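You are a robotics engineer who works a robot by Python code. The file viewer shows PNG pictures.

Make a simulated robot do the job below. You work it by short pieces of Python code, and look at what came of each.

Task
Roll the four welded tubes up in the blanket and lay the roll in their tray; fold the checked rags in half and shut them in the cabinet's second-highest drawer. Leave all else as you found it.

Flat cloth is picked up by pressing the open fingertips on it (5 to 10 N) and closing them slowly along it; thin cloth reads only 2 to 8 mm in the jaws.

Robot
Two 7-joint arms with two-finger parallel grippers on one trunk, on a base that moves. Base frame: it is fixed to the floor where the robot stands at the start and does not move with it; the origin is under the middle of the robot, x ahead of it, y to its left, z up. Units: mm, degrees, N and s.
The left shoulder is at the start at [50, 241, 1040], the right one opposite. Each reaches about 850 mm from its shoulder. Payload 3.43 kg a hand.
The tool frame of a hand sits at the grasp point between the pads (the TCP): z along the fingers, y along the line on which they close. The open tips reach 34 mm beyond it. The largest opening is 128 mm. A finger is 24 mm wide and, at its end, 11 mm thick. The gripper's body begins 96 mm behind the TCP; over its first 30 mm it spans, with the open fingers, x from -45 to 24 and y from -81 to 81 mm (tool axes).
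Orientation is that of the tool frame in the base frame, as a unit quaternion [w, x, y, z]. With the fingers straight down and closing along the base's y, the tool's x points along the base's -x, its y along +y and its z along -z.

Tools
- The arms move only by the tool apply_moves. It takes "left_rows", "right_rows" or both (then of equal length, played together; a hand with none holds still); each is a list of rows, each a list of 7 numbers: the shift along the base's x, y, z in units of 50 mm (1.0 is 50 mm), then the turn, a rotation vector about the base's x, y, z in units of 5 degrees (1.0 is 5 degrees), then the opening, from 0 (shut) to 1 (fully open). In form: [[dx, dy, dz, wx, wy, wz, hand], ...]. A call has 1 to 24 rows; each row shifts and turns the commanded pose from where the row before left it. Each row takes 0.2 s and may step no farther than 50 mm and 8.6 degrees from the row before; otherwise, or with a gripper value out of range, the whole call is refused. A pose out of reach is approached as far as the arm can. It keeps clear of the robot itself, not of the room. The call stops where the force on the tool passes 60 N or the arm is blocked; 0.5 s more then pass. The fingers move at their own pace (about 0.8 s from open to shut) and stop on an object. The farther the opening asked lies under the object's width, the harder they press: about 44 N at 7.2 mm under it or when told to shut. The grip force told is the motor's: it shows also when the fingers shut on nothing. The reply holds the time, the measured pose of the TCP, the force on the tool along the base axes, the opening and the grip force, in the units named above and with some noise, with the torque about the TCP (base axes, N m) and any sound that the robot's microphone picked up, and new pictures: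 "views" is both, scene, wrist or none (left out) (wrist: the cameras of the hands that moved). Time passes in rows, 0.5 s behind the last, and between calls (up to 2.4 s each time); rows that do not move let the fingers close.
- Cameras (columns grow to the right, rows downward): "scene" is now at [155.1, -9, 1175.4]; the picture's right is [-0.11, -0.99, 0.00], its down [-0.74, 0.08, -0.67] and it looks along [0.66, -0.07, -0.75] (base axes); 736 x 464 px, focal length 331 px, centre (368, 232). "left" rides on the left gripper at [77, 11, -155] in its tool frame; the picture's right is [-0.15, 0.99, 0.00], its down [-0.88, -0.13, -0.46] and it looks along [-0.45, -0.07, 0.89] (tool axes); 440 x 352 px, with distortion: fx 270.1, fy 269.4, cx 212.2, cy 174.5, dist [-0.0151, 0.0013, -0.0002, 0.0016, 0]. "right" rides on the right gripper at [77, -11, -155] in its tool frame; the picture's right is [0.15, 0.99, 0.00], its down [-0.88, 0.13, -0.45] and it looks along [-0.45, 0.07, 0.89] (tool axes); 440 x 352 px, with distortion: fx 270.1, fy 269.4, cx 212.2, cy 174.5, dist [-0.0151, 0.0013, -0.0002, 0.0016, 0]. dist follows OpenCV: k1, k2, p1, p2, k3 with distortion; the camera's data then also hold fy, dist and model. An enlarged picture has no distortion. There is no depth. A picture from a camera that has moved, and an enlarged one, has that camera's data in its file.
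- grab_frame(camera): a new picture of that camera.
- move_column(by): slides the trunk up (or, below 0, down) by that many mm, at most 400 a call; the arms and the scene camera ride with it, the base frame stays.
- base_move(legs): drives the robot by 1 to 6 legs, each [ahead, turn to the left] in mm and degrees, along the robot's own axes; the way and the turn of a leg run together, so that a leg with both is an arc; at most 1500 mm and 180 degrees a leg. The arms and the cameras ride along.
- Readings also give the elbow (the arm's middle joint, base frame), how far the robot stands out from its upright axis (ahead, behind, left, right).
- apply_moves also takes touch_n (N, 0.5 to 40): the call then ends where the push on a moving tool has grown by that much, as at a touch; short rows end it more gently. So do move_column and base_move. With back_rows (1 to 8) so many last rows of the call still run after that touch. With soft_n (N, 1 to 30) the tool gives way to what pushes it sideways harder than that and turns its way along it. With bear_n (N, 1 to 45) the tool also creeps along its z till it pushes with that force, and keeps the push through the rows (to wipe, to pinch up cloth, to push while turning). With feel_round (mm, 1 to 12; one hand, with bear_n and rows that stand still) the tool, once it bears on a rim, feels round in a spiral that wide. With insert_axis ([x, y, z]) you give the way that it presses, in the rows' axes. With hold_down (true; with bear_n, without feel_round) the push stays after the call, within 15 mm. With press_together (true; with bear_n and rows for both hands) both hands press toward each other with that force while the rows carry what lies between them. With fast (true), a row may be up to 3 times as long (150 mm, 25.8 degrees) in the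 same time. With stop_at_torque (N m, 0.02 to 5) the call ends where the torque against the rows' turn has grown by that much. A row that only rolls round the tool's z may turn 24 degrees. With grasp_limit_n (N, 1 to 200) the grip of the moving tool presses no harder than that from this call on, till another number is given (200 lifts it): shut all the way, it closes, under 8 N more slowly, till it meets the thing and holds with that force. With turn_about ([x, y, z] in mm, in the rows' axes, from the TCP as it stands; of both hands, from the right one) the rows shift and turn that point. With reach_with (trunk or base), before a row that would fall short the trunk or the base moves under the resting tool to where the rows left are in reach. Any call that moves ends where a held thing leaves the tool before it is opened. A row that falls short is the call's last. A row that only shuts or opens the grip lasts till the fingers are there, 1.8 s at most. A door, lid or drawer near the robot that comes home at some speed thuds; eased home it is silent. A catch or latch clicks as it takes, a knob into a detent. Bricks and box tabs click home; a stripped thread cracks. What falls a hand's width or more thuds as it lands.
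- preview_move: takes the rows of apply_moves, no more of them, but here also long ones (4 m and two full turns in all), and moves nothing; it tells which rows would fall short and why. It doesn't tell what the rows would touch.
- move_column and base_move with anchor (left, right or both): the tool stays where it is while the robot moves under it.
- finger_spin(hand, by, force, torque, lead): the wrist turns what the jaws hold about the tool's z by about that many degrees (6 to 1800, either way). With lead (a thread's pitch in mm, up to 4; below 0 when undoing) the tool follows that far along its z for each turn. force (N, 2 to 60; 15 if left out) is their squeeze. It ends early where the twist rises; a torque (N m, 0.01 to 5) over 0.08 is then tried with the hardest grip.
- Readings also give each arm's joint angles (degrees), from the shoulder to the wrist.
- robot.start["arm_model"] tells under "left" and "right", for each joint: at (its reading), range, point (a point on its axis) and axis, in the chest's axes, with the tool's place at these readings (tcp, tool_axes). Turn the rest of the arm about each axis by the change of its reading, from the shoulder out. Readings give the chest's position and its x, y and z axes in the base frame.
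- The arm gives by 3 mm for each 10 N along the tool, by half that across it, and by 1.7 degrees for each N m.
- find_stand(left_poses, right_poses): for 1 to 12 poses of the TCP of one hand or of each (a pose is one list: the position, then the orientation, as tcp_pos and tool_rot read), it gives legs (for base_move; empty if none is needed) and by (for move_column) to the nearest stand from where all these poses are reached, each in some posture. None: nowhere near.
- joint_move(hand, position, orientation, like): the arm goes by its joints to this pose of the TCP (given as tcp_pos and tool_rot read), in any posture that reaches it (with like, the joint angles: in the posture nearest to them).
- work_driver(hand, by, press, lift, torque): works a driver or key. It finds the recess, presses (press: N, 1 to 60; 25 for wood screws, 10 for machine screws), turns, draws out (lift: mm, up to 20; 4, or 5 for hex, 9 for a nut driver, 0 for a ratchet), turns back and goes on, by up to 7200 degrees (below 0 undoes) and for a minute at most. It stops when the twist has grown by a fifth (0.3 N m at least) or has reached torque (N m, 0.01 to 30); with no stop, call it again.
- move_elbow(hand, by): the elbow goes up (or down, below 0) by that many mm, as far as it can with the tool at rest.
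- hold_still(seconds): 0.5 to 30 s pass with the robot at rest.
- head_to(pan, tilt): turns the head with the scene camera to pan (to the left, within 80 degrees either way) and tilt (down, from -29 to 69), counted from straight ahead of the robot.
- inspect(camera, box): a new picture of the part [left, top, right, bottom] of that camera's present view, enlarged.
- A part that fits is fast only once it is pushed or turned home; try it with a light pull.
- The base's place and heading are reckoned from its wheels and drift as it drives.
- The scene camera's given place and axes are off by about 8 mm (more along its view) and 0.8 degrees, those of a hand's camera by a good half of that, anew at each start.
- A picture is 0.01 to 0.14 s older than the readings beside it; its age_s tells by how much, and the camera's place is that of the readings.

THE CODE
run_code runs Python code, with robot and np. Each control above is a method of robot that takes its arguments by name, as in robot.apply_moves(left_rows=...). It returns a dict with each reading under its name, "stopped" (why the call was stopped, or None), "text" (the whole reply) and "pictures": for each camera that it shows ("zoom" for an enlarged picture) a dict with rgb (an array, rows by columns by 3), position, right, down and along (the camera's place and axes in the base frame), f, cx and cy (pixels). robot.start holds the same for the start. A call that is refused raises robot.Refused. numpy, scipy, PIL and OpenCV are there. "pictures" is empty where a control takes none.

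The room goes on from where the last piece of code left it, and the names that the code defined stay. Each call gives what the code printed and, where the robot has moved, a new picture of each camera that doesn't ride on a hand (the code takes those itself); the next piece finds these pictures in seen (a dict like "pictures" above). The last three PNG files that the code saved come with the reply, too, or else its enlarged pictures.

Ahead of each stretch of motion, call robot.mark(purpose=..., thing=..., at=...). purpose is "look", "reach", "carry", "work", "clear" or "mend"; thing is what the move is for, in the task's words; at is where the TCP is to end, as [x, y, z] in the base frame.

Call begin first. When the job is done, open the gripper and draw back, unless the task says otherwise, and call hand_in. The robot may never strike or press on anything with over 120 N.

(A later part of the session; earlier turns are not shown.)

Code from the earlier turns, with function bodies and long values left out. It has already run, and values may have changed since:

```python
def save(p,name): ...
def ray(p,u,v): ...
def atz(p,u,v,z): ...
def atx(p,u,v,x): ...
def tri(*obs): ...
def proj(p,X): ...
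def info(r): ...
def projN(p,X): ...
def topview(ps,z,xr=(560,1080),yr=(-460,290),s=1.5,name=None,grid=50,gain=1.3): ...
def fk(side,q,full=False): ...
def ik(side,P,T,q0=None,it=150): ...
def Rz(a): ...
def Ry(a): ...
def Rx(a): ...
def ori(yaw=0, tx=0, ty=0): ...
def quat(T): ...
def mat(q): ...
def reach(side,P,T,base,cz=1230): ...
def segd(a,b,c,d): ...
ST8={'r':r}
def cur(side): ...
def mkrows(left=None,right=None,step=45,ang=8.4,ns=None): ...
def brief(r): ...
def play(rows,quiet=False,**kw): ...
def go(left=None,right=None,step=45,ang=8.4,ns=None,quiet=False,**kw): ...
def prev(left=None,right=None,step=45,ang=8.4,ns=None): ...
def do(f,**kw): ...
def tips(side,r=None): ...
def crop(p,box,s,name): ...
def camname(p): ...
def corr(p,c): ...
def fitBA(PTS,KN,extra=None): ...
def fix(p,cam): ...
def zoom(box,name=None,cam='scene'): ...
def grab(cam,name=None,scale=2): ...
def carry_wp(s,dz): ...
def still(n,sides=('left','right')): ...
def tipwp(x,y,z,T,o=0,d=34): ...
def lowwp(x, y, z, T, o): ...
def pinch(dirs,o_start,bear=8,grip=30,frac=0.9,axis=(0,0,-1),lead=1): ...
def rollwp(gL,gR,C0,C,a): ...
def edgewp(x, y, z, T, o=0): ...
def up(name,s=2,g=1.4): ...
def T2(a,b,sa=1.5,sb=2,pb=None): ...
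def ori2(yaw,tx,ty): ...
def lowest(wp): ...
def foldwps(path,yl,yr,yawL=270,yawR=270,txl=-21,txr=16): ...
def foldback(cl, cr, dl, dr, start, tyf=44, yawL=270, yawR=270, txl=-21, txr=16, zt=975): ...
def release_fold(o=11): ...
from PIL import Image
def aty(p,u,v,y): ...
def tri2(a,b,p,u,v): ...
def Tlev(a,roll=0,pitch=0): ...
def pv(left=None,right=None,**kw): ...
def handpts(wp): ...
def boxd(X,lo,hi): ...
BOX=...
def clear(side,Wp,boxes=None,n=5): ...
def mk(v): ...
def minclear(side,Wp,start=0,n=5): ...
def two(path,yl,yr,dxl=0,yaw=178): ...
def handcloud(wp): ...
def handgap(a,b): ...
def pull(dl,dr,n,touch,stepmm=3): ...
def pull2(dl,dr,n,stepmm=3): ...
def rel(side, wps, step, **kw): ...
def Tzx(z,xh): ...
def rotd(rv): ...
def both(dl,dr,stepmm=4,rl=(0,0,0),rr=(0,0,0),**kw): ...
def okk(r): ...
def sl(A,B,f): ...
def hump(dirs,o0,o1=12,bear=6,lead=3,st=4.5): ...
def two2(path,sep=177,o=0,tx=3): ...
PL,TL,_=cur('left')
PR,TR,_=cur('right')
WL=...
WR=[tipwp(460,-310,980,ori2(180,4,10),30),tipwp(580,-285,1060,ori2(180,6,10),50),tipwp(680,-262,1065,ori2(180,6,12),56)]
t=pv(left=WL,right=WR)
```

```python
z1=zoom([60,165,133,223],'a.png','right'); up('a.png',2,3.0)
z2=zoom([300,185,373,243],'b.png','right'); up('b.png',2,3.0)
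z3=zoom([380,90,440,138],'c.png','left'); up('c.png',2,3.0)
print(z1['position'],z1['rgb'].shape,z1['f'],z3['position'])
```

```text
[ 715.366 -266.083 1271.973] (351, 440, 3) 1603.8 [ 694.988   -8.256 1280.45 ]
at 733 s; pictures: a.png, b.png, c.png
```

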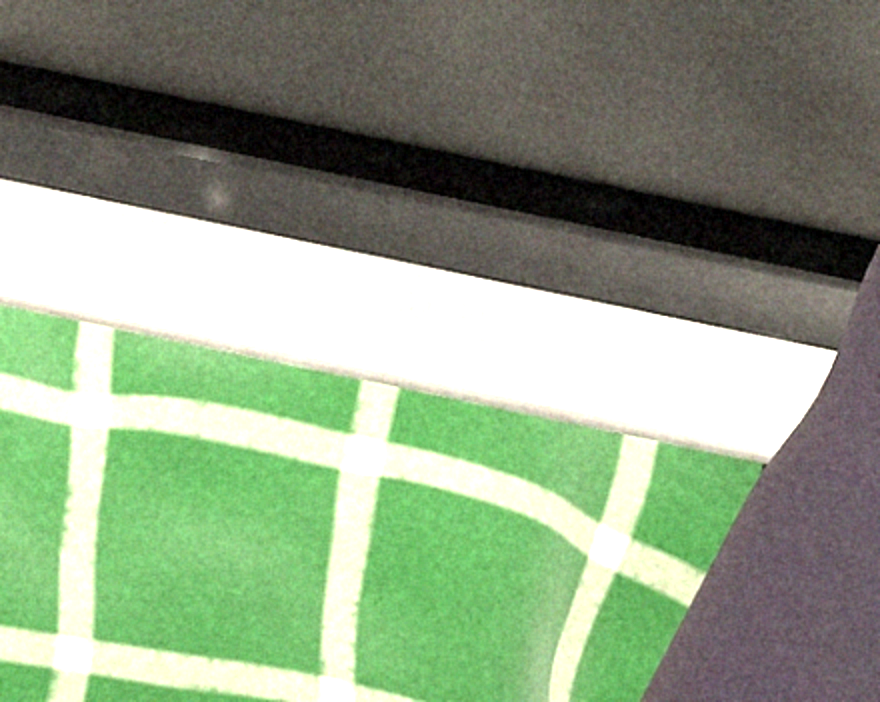

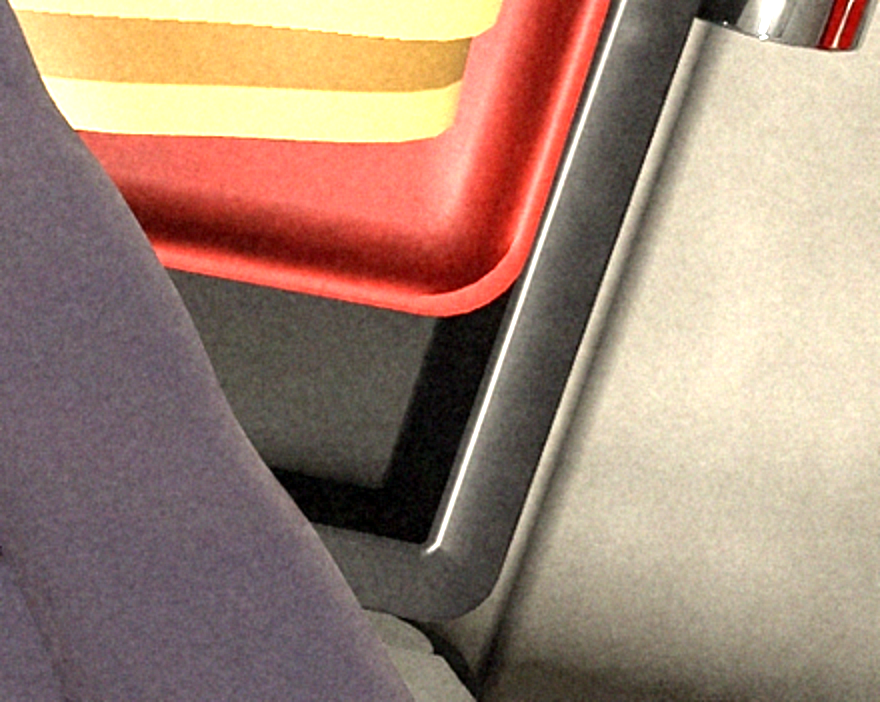

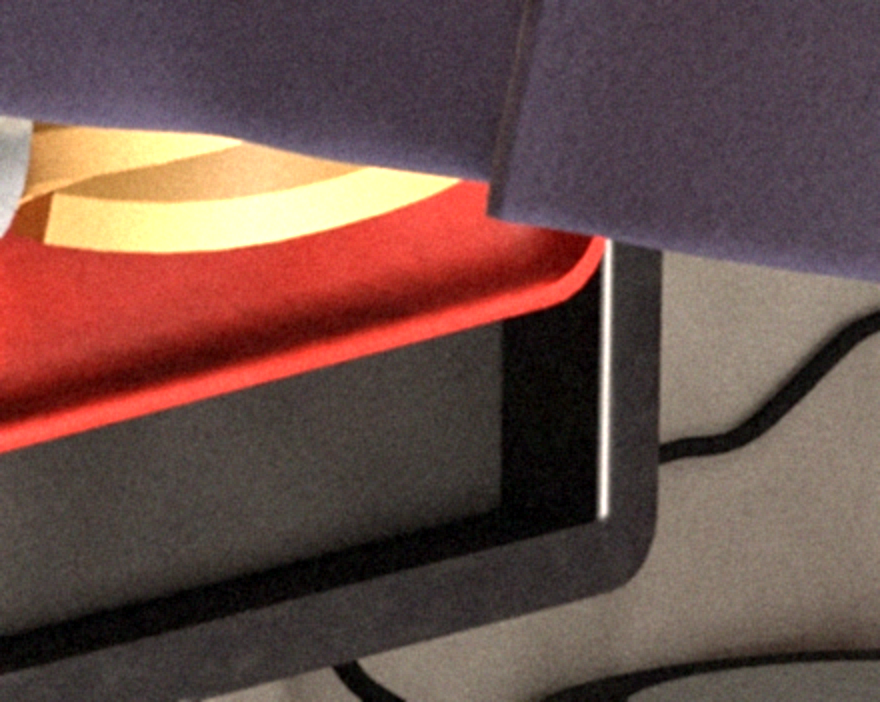

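```python
print(z2['rgb'].shape,z3['rgb'].shape)
A,ea=tri((z2,386/2,488/2),(z3,500/2,512/2)); B,eb=tri((z2,430/2,549/2),(z3,603/2,520/2))
print(A,ea,B,eb,A-B)
for z in (959,):
    print(atz(z2,386/2,488/2,959),atz(z2,430/2,549/2,969),atz(z3,250,256,959),atz(z3,603/2,260,969))
for nm,z in (('a.png',z2),('b.png',z3),('c.png',z1)):
    im=np.asarray(z['rgb']).astype(float)
    import cv2
    im=cv2.GaussianBlur(im,(0,0),1.5)
    Image.fromarray(np.clip(im*9,0,255).astype(np.uint8)).resize((880,702),Image.BICUBIC).save(nm)
```

```text
(351, 440, 3) (351, 440, 3)
[ 593.765 -412.937  957.452] [1.5, 1.5] [ 592.635 -413.984  967.805] [1.2, 1.2] [  1.13    1.047 -10.353]
[ 596.001 -411.827  959.   ] [ 594.352 -413.091  969.   ] [ 592.65  -411.852  959.   ] [ 591.822 -413.122  969.   ]
at 733 s; pictures: a.png, b.png, c.png
```

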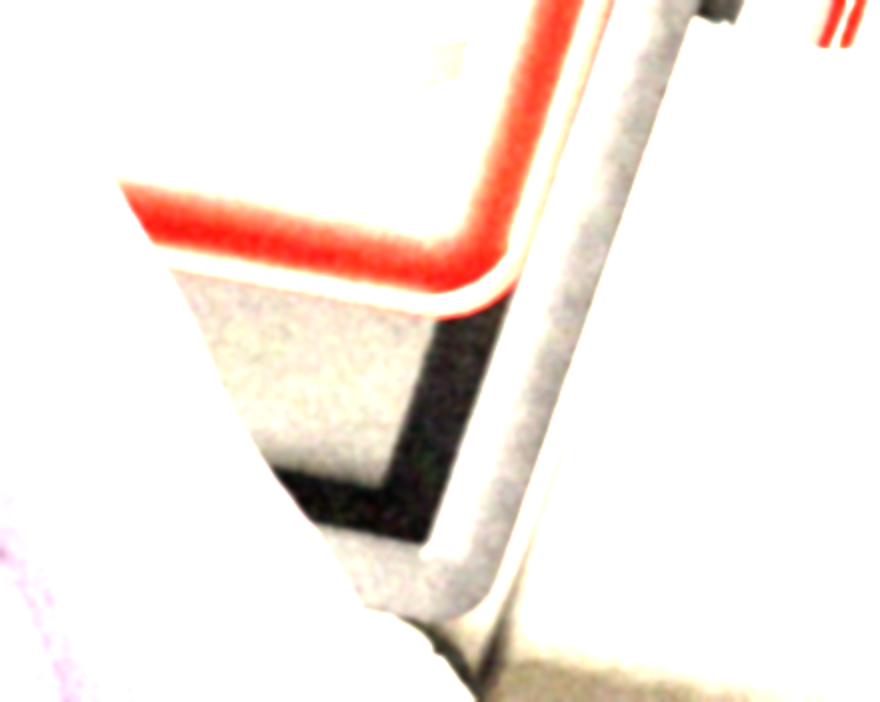

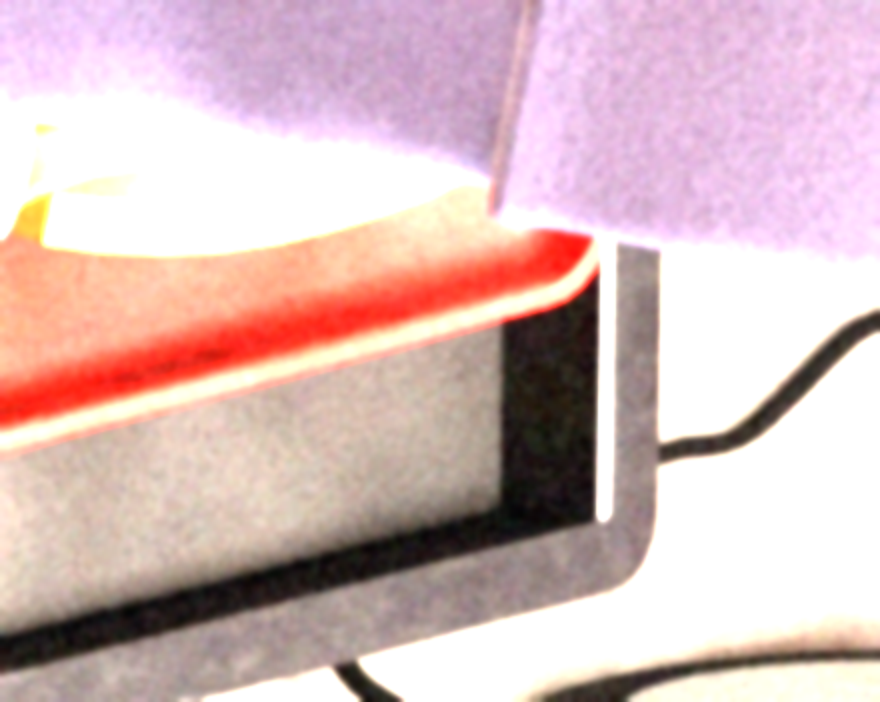

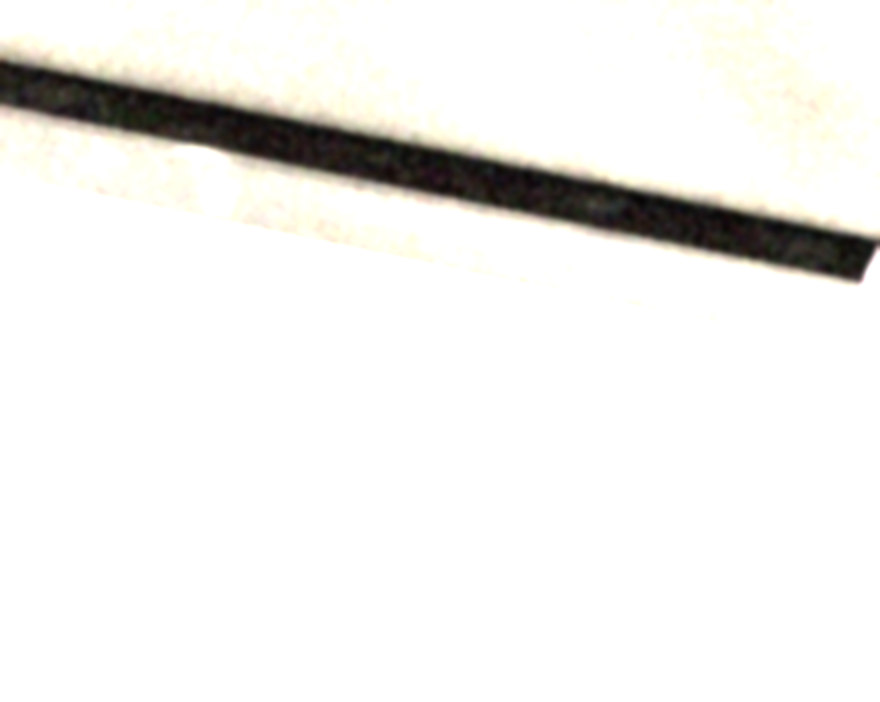

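```python
zr=zoom([120,60,290,220],'a.png','right'); up('a.png',2.2,1.7)
zs=zoom([370,95,520,195],'b.png','scene'); up('b.png',1.6,1.7)
zl=zoom([240,20,400,160],'c.png','left'); up('c.png',2.2,1.7)
print(zr['rgb'].shape,zs['rgb'].shape,zl['rgb'].shape)
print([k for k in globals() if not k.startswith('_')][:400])
```

```text
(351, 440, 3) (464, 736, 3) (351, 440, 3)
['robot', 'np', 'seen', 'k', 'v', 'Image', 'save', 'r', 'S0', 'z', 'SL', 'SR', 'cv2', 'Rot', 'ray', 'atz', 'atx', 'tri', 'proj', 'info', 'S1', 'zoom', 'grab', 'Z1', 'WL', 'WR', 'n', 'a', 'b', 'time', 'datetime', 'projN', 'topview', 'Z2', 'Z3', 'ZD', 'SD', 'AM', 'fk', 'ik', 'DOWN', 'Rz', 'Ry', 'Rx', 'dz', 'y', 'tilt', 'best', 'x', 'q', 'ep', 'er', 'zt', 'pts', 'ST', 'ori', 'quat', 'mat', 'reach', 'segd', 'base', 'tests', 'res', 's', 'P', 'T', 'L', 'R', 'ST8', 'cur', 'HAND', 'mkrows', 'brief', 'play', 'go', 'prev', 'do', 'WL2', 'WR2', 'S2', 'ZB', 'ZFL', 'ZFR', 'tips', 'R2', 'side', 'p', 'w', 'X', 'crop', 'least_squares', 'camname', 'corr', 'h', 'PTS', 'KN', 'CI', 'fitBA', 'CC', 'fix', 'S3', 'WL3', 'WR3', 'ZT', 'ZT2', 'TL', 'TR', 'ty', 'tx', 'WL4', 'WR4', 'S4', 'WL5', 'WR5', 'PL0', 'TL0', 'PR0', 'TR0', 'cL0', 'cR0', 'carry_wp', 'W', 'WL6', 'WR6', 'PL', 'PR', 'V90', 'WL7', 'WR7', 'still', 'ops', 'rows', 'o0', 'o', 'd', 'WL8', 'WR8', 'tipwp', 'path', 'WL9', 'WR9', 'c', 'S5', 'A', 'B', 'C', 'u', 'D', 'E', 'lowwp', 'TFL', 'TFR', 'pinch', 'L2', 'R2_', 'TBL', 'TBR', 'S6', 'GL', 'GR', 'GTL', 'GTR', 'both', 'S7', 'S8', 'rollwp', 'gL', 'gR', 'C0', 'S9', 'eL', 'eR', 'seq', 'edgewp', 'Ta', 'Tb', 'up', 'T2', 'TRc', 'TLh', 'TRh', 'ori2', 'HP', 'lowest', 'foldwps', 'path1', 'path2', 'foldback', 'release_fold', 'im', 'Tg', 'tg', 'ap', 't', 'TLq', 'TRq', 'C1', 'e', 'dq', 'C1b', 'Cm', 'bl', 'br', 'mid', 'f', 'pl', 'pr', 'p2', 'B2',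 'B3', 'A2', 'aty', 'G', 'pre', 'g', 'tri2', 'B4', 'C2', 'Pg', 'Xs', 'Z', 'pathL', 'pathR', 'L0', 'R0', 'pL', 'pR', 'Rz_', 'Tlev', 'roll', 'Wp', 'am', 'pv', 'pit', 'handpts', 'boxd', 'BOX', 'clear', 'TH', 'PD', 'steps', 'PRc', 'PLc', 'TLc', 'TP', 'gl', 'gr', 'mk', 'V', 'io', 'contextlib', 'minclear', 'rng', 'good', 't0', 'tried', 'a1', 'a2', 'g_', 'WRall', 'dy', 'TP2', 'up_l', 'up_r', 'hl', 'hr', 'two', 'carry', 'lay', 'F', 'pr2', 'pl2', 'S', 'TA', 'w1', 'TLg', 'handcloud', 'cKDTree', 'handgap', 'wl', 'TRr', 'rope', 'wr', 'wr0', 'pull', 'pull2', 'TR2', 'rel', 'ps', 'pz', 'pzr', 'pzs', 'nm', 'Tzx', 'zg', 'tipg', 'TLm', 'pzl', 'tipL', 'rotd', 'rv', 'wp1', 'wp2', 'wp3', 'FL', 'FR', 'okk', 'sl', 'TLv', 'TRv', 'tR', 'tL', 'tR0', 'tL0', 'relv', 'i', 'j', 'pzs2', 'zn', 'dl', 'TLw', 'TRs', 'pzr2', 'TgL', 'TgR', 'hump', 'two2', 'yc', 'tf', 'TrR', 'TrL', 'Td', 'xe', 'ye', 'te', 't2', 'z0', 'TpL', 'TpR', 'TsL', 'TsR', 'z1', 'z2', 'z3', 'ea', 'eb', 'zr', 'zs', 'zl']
at 733 s; pictures: a.png, b.png, c.png
```

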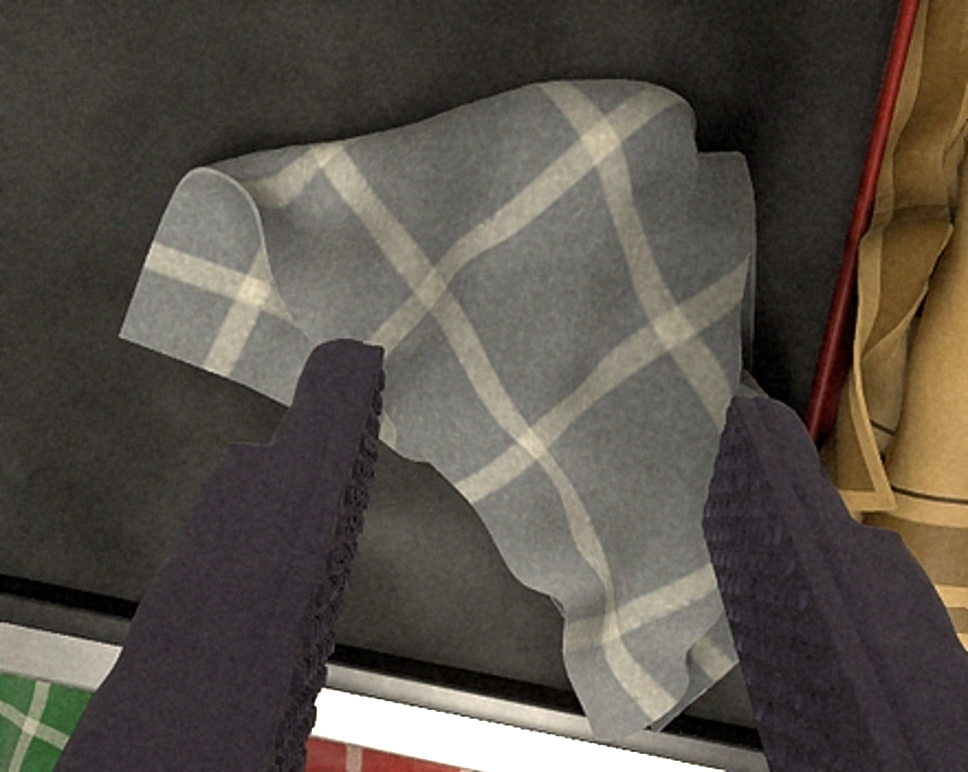

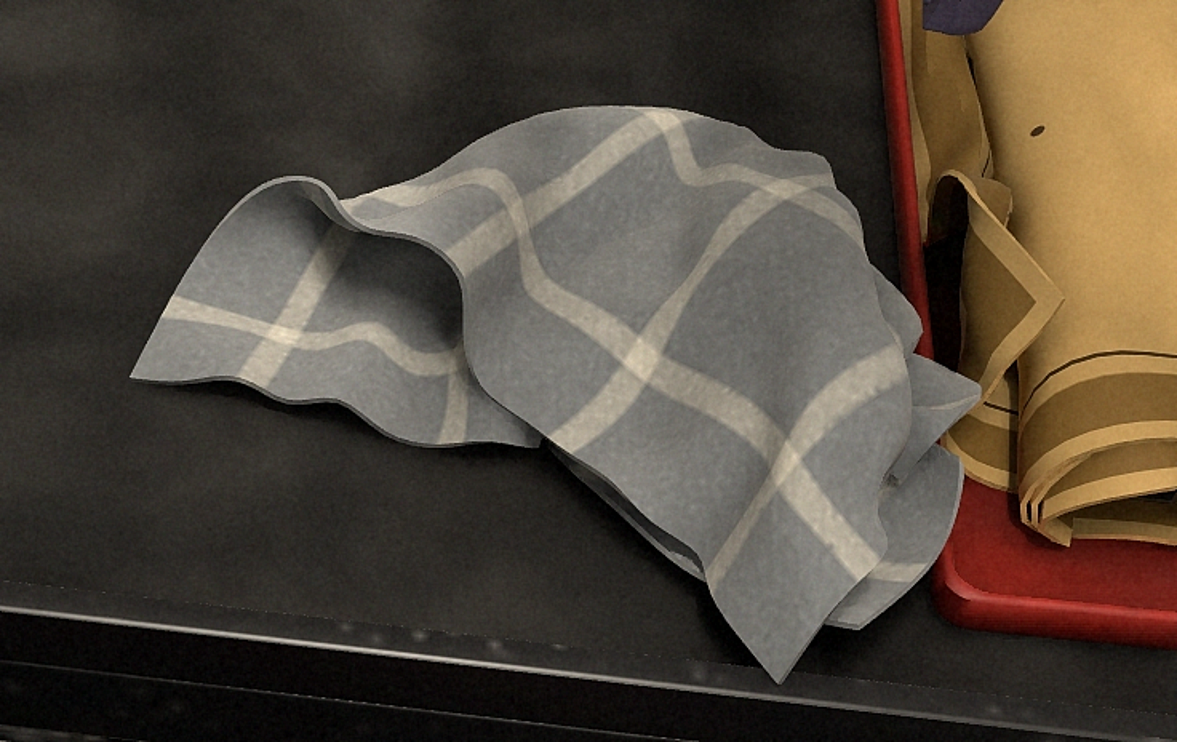

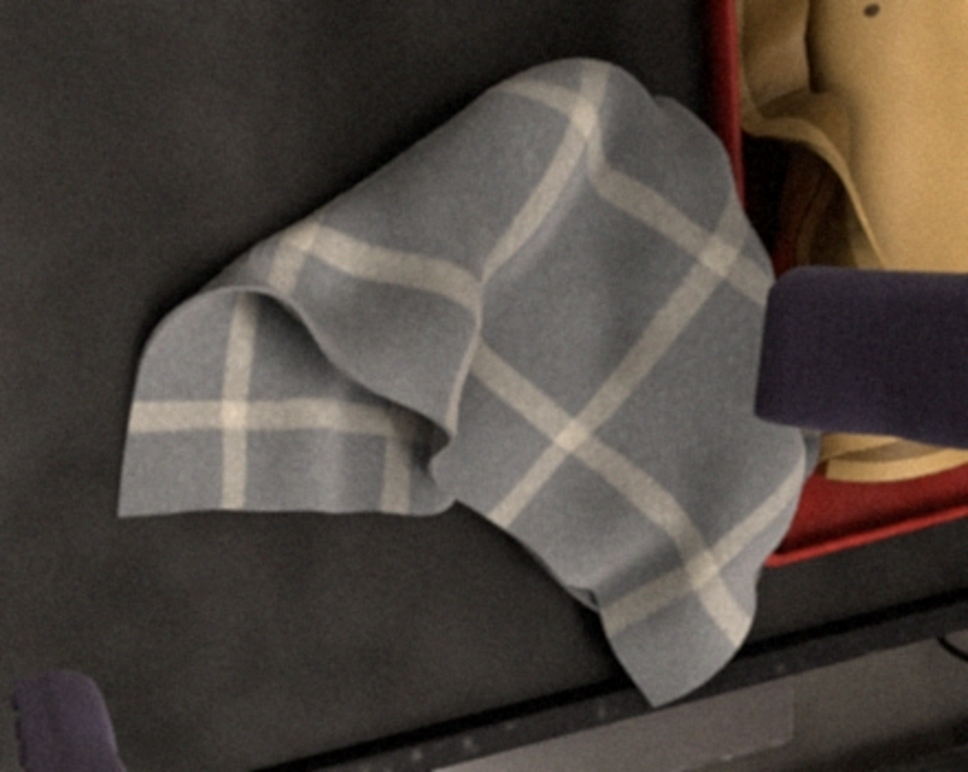

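```python
def T3(a=None,b=None,c=None):
    o=[]
    if a:o.append((zr,a[0]/2.2,a[1]/2.2))
    if b:o.append((zs,b[0]/1.6,b[1]/1.6))
    if c:o.append((zl,c[0]/2.2,c[1]/2.2))
    X,e=tri(*o); return np.round(X,1),e
print('left corner',T3((120,337),(132,378),(118,516)))
print('near corner',T3((597,740),(780,683),(655,706)))
print('cross1',T3((432,287),(520,222),(478,315)))
print('E1 mid',T3(None,(455,262),(450,425)))
print('K',T3((600,145),(660,115),(585,115)))
print('cross right of 1',T3((528,442),(645,358),(570,435)))
print('cross left of 1',T3((328,158),(400,195),(302,240)))
print('E1 st2',T3((468,492),(560,450),(498,520)))
print('cross K right',T3((672,325),(775,192),(715,255)))
print('S?',atz(zs,890/1.6,482/1.6,960))
```

```text
left corner (array([ 667.5, -150.9,  959.7]), [0.3, 0.4, 0.6])
near corner (array([ 590.3, -283.9,  970.6]), [0.9, 0.4, 1.0])
cross1 (array([ 694.3, -229.1,  988.4]), [0.5, 0.0, 0.5])
E1 mid (array([ 672.7, -214.9,  994.8]), [0.2, 0.2])
K (array([ 729.8, -258.9,  990.5]), [0.7, 0.7, 0.0])
cross right of 1 (array([ 663.6, -255.5,  982.3]), [0.6, 0.6, 0.6])
cross left of 1 (array([ 717.8, -201.3,  972.2]), [1.9, 3.8, 2.3])
E1 st2 (array([ 646.9, -242. ,  971. ]), [0.9, 0.8, 0.8])
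cross K right (array([ 696.1, -280.2, 1000.6]), [1.0, 1.2, 0.8])
S? [ 658.051 -312.245  960.   ]
at 733 s; pictures: none, as the robot has not moved
```

```python
print('arch top left',T3((208,172),(298,180),(250,289)))
print('dip',T3((260,235),(352,222),(318,345)))
print('stripe4 at edge',T3((248,185),(340,205),(285,298)))
print('right wall foot',T3(None,(482,388),(433,470)))
print('stripe5 at edge',T3((148,257),(168,305),(132,415)))
print('lower cross',T3((253,295),(282,337),(235,413)))
print('lower cross2',T3(None,(455,362),(403,425)))
print(BOX)
```

```text
arch top left (array([ 709.5, -179. ,  982.8]), [3.0, 3.3, 0.6])
dip (array([ 696.6, -191.9,  983.8]), [3.6, 2.6, 1.8])
stripe4 at edge (array([ 707. , -188.1,  979.9]), [4.3, 3.9, 1.1])
right wall foot (array([ 661.6, -224.8,  972.4]), [0.3, 0.3])
stripe5 at edge (array([ 688.5, -156.9,  962.2]), [0.4, 0.2, 0.3])
lower cross (array([ 683.7, -182.8,  960.8]), [0.3, 0.3, 0.3])
lower cross2 (array([ 672.8, -219.9,  969. ]), [0.9, 0.9])
{'cab': ([588, -432, 0], [1050, 252, 969]), 'h1': ([552, -372, 905], [600, 214, 930]), 'h2': ([316, -370, 808], [370, 214, 840]), 'h3': ([552, -372, 712], [600, 214, 740]), 'tray': ([618, -402, 960], [1025, -312, 1020]), 'bin': ([636, 133, 960], [1032, 240, 1002]), 'dR': ([350, -395, 745], [600, -370, 842]), 'dL': ([350, 210, 745], [600, 238, 842]), 'dF': ([350, -395, 745], [376, 238, 842])}
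at 733 s; pictures: none, as the robot has not moved
```

```python
TA1=Tzx((0.167,-0.174,-0.97),(0.69,-0.72,0))
TRw=ori2(180,20,14)
L=[tipwp(690,-195,1040,TA1,88),tipwp(696,-209,990,TA1,88)]
R=[tipwp(742,-352,1075,TRw,20),tipwp(745,-355,1075,TRw,20)]
print(pv(L,R))
Lg=tipwp(698,-211,967,TA1,88)
# gap along the way
a0,b0=cur('left'),cur('right')
for f in (0,.25,.5,.75,1):
    a=(a0[0]+(L[0][0]-a0[0])*f,sl(a0[1],L[0][1],f),60); b=(b0[0]+(R[0][0]-b0[0])*f,sl(b0[1],R[0][1],f),40)
    print(f,handgap(a,b),end='; ')
print(handgap(L[1],R[1]),handgap(Lg,R[1]))
clear('right',R); clear('left',L+[Lg])
TU=ori2(224,-30,10)
for p in [(600,-250,1140),(560,-240,1120),(597,-285,1165)]:
    for T in (ori2(224,-30,10),ori2(180,-30,10),ori2(224,-40,0)):
        t=pv([L[1],tipwp(*p,T,0)],None); print(p,t[:150].replace('\n',' '),handgap(tipwp(*p,T,0),lowwp(680,-292,960,ori2(180,12,12),0)),handgap(tipwp(*p,T,0),lowwp(622,-292,960,ori2(180,12,12),0)))
```

```text
every row is in reach
0 101; 0.25 89; 0.5 78; 0.75 75; 1 56; 50 53
[ 742. -352. 1075.] {'tray': (39, 145)}
[ 745. -355. 1075.] {'tray': (45, 153)}
[ 690. -195. 1040.] {}
[ 696. -209.  990.] {'cab': (18, 134), 'tray': (56, 115)}
[ 698. -211.  967.] {'cab': (0, 111), 'tray': (54, 94)}
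(600, -250, 1140) every row is in reach 3 2
(600, -250, 1140) every row is in reach 2 3
(600, -250, 1140) every row is in reach 3 1
(560, -240, 1120) every row is in reach 26 3
(560, -240, 1120) every row is in reach 38 3
(560, -240, 1120) every row is in reach 26 1
(597, -285, 1165) left hand would fall short: row 14, 15, 16, 17 (row 14: the arm would meet the other arm; short by 14.0 mm and 6.0 degrees; the last pose is in reach  1 1
(597, -285, 1165) left hand would fall short: row 11, 12 (row 11: the arm would meet the other arm; short by 35.0 mm and 8.0 degrees; the last pose is in reach with the 2 1
(597, -285, 1165) left hand would fall short: row 16, 17, 18 (row 16: the arm would meet the other arm; short by 8.0 mm and 4.0 degrees; the last pose is in reach with  2 2
at 733 s; pictures: scene
```

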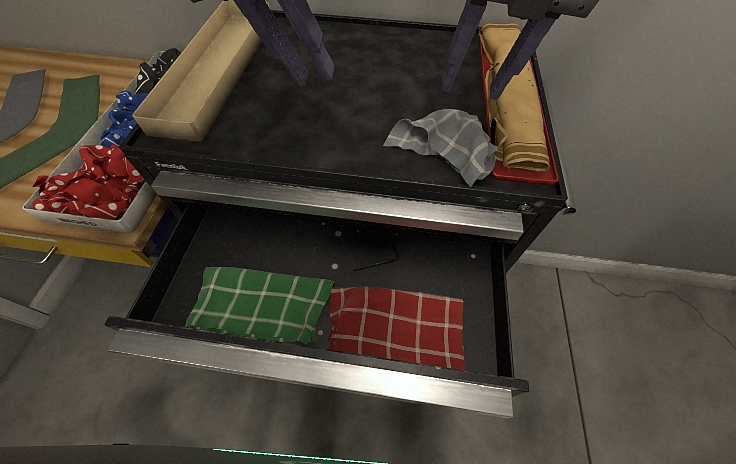

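```python
import itertools
start=[tipwp(690,-195,1040,TA1,88),tipwp(660,-200,1060,ori2(160,-20,10),0)]
for p in [(480,-270,1050),(500,-250,1070),(470,-240,1030)]:
    for yaw,tx,ty in [(180,-45,0),(180,-55,15),(224,-45,10),(224,-55,20),(135,-45,10),(200,-35,25)]:
        T=ori2(yaw,tx,ty); w=tipwp(*p,T,0)
        t=pv(start+[w],[R[0],R[1],R[1]])
        print(p,(yaw,tx,ty),t[:110].replace('\n',' '),[handgap(w,lowwp(622,-292,960,ori2(180,8,t_),0)) for t_ in (0,10)])
```

```text
(480, -270, 1050) (180, -45, 0) every row is in reach [43, 29]
(480, -270, 1050) (180, -55, 15) every row is in reach [48, 33]
(480, -270, 1050) (224, -45, 10) every row is in reach [44, 26]
(480, -270, 1050) (224, -55, 20) every row is in reach [42, 25]
(480, -270, 1050) (135, -45, 10) every row is in reach [54, 36]
(480, -270, 1050) (200, -35, 25) every row is in reach [45, 28]
(500, -250, 1070) (180, -45, 0) every row is in reach [28, 22]
(500, -250, 1070) (180, -55, 15) every row is in reach [32, 27]
(500, -250, 1070) (224, -45, 10) every row is in reach [31, 24]
(500, -250, 1070) (224, -55, 20) every row is in reach [33, 29]
(500, -250, 1070) (135, -45, 10) every row is in reach [40, 31]
(500, -250, 1070) (200, -35, 25) every row is in reach [28, 24]
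(470, -240, 1030) (180, -45, 0) every row is in reach [73, 57]
(470, -240, 1030) (180, -55, 15) every row is in reach [75, 59]
(470, -240, 1030) (224, -45, 10) every row is in reach [76, 59]
(470, -240, 1030) (224, -55, 20) every row is in reach [75, 60]
(470, -240, 1030) (135, -45, 10) every row is in reach [86, 69]
(470, -240, 1030) (200, -35, 25) every row is in reach [73, 57]
at 733 s; pictures: scene
```

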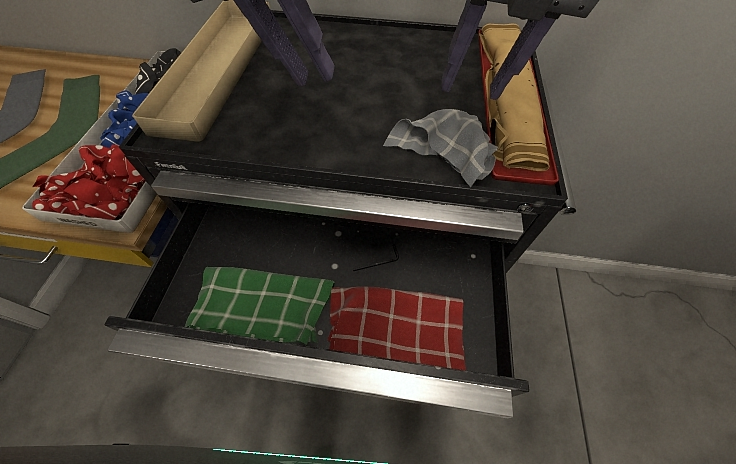

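```python
robot.mark(purpose="mend",thing="checked rags",at=[float(x) for x in Lg[0]])
r=go(L,R,step=[40,30])
pl=zoom([100,40,340,232],'a.png','left'); up('a.png',2,1.6)
pr=grab('right','b.png',2); up('b.png',1,1.6)
ps=zoom([350,80,520,195],'c.png','scene'); up('c.png',1.3,1.7)
```

```text
t=735.0 stop=None
 L P=[689.9, -203.4, 1022.1] z=[ 0.17 -0.17 -0.97] x=[ 0.67 -0.7   0.24] F=[0.1, 1.7, 2.0] open=87.7 grip=0.1 q=[88, 2, -82, 60, -97, 81, 8]
 R P=[736.7, -366.2, 1106.0] z=[ 0.23  0.34 -0.91] x=[ 0.97 -0.01  0.24] F=[-0.1, -0.8, 0.1] open=20.1 grip=0.1 q=[91, 40, -74, 72, 94, -83, -146]
 base [115.3, -187.5, 2.9] chest z 1230
 >> left joints allow a turn about the tool's z of: [180.0, -160.0]
 >> right joints allow a turn about the tool's z of: [320.0, -20.0]
 >> stops so far: 5, the hardest at 62 N
at 735 s; pictures: scene, a.png, b.png, c.png
```

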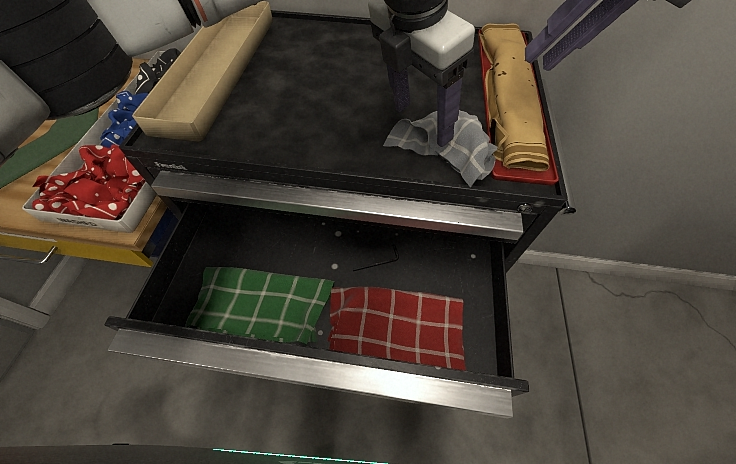

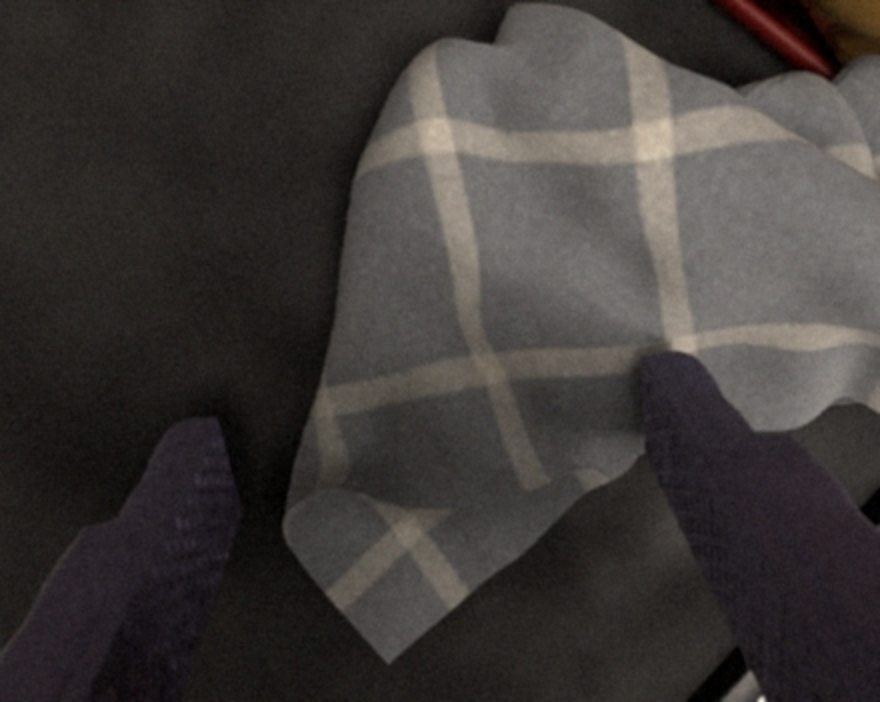

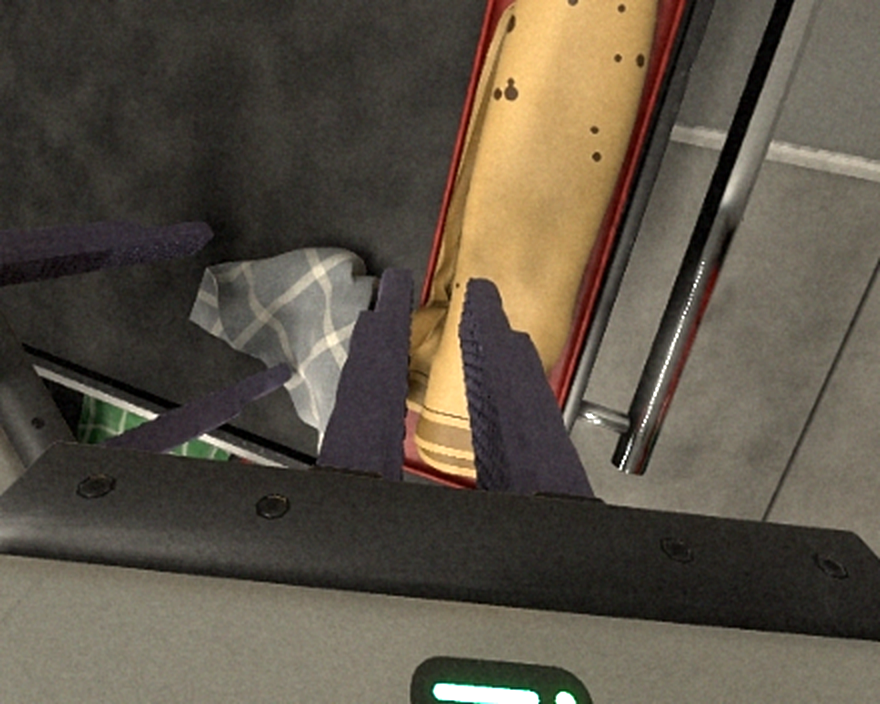

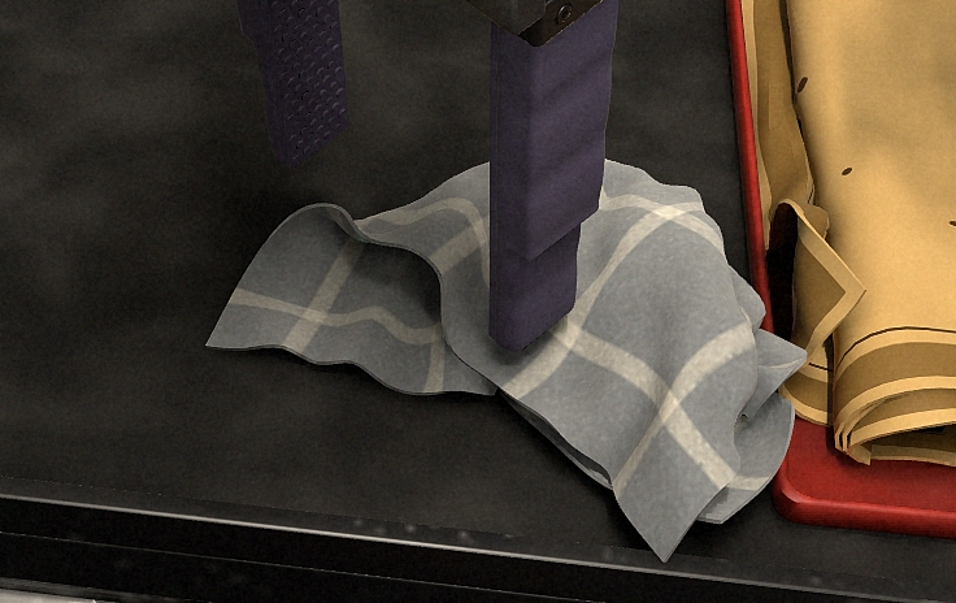

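```python
g=(700,-214)
r=go([tipwp(*g,969,TA1,84),tipwp(*g,969,TA1,14)],None,step=12,ns=[0,7],grasp_limit_n=200)
pl=zoom([100,40,340,232],'a.png','left'); up('a.png',2,1.6)
pr=zoom([60,90,230,226],'b.png','right'); up('b.png',2,1.8)
ps=zoom([350,80,520,195],'c.png','scene'); up('c.png',1.3,1.7)
```

```text
t=738.4 stop=None
 L P=[694.4, -208.1, 1002.3] z=[ 0.17 -0.17 -0.97] x=[ 0.67 -0.7   0.24] F=[-1.6, 1.2, 0.8] open=13.9 grip=0.5 q=[86, 1, -83, 57, -98, 79, 7]
 R P=[736.6, -366.2, 1106.3] z=[ 0.23  0.34 -0.91] x=[ 0.97 -0.01  0.24] F=[0.4, -0.5, 0.4] open=20.1 grip=0.0 q=[91, 40, -74, 72, 94, -83, -146]
 base [115.3, -187.5, 2.9] chest z 1230
 >> left joints allow a turn about the tool's z of: [180.0, -170.0]
 >> stops so far: 5, the hardest at 62 N
at 738 s; pictures: scene, a.png, b.png, c.png
```

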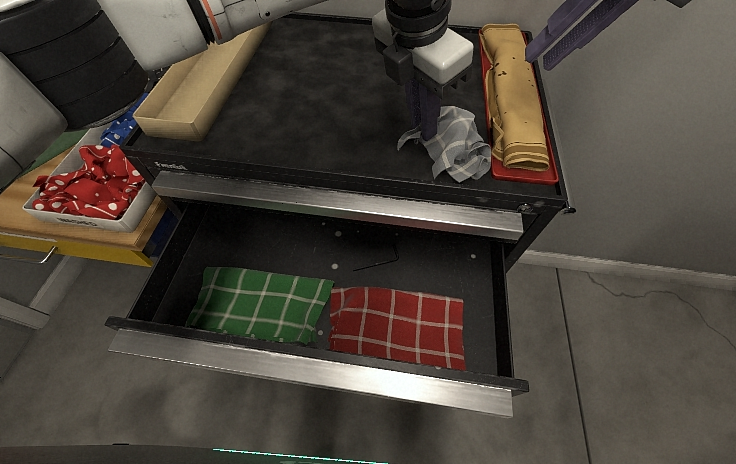

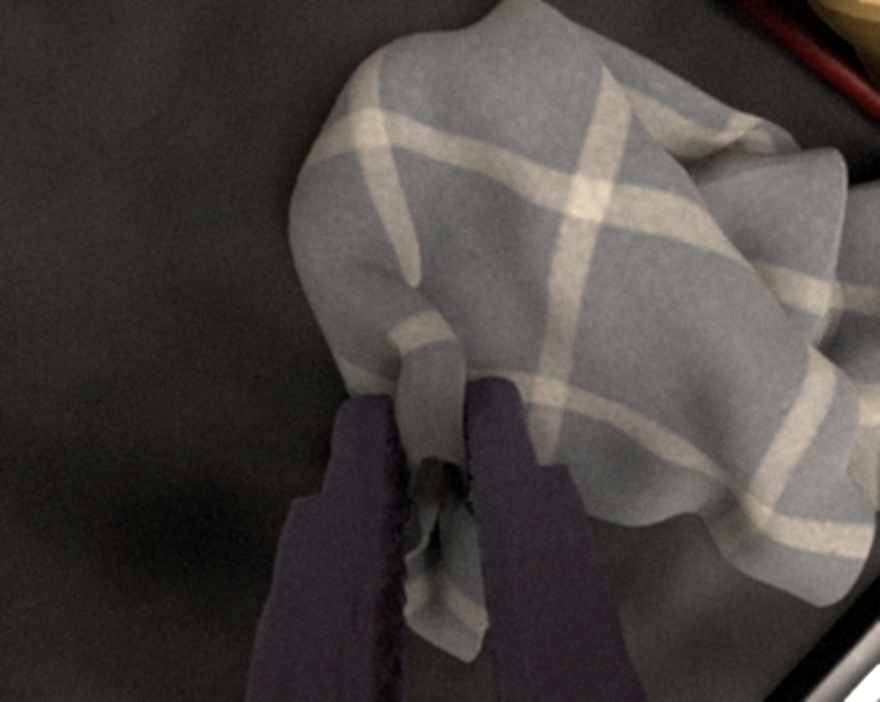

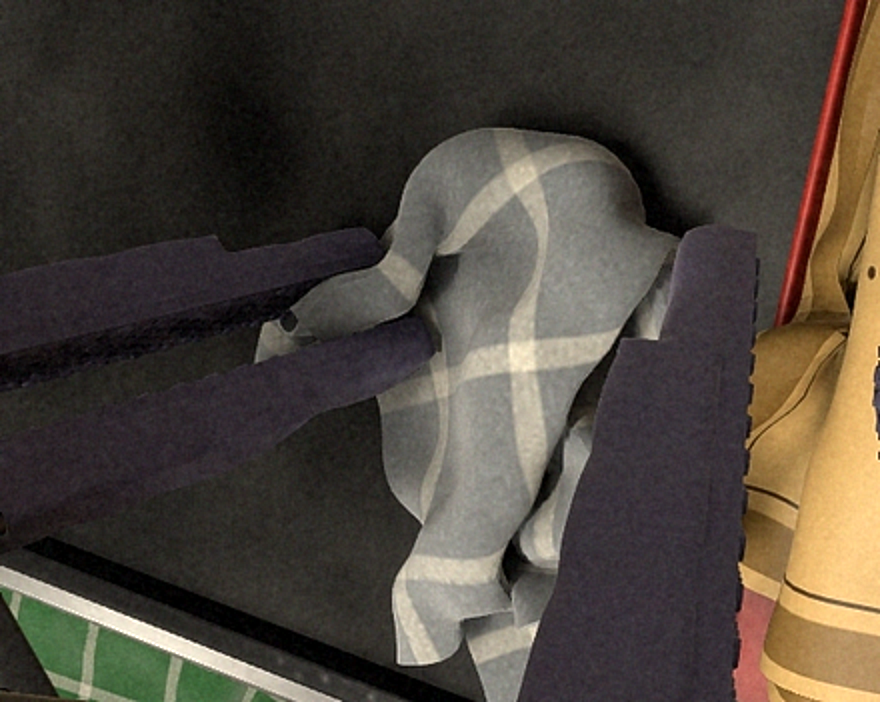

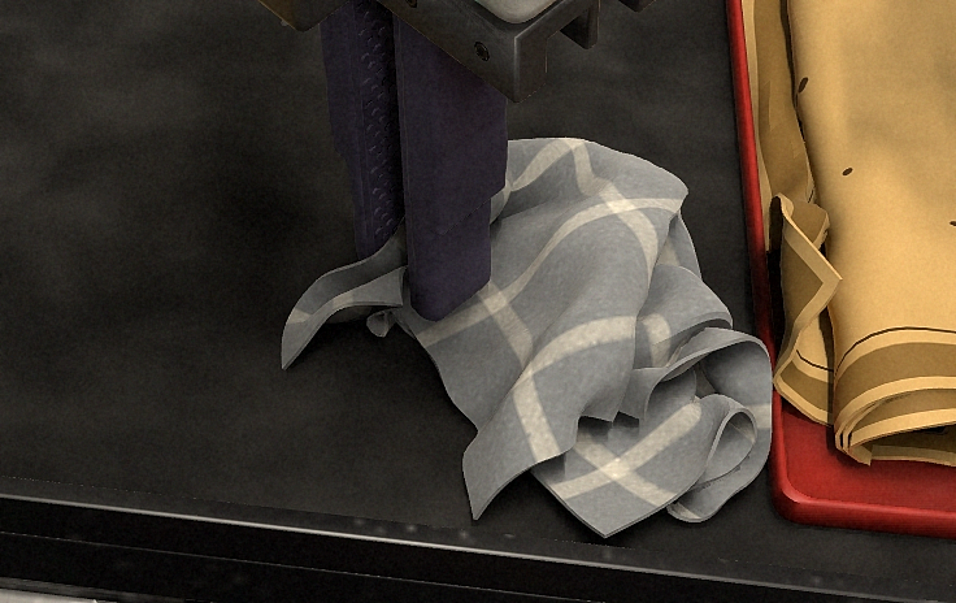

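```python
r=go([tipwp(*g,972,TA1,0)],None,ns=[4],quiet=True); print(r['left_opening'],r['left_grasp_force'])
T_a=ori2(165,-22,10); T_b=ori2(190,-40,10)
W=[tipwp(672,-208,1040,T_a,0),tipwp(610,-215,1095,T_b,0)]
print(pv(W,None),[handgap(w,cur('right')) for w in W])
r=go(W,None,step=30)
pl=grab('left','a.png',2); up('a.png',1,1.6)
pr=grab('right','b.png',2); up('b.png',1,1.8)
ps=zoom([350,40,560,195],'c.png','scene'); up('c.png',1.3,1.7)
```

```text
3.2 43.9
every row is in reach [86, 142]
t=742.3 stop=None
 L P=[605.0, -192.7, 1121.2] z=[ 0.13 -0.65 -0.75] x=[0.99 0.13 0.05] F=[0.3, 1.0, 0.1] open=3.2 grip=43.8 q=[82, 27, -66, 95, -84, 70, 68]
 R P=[736.7, -366.4, 1106.0] z=[ 0.23  0.34 -0.91] x=[ 0.97 -0.01  0.24] F=[-0.6, 1.5, -0.3] open=20.1 grip=0.1 q=[91, 40, -74, 72, 94, -83, -146]
 base [115.3, -187.5, 2.9] chest z 1230
 >> left joints allow a turn about the tool's z of: [240.0, -100.0]
 >> stops so far: 5, the hardest at 62 N
at 743 s; pictures: scene, a.png, b.png, c.png
```

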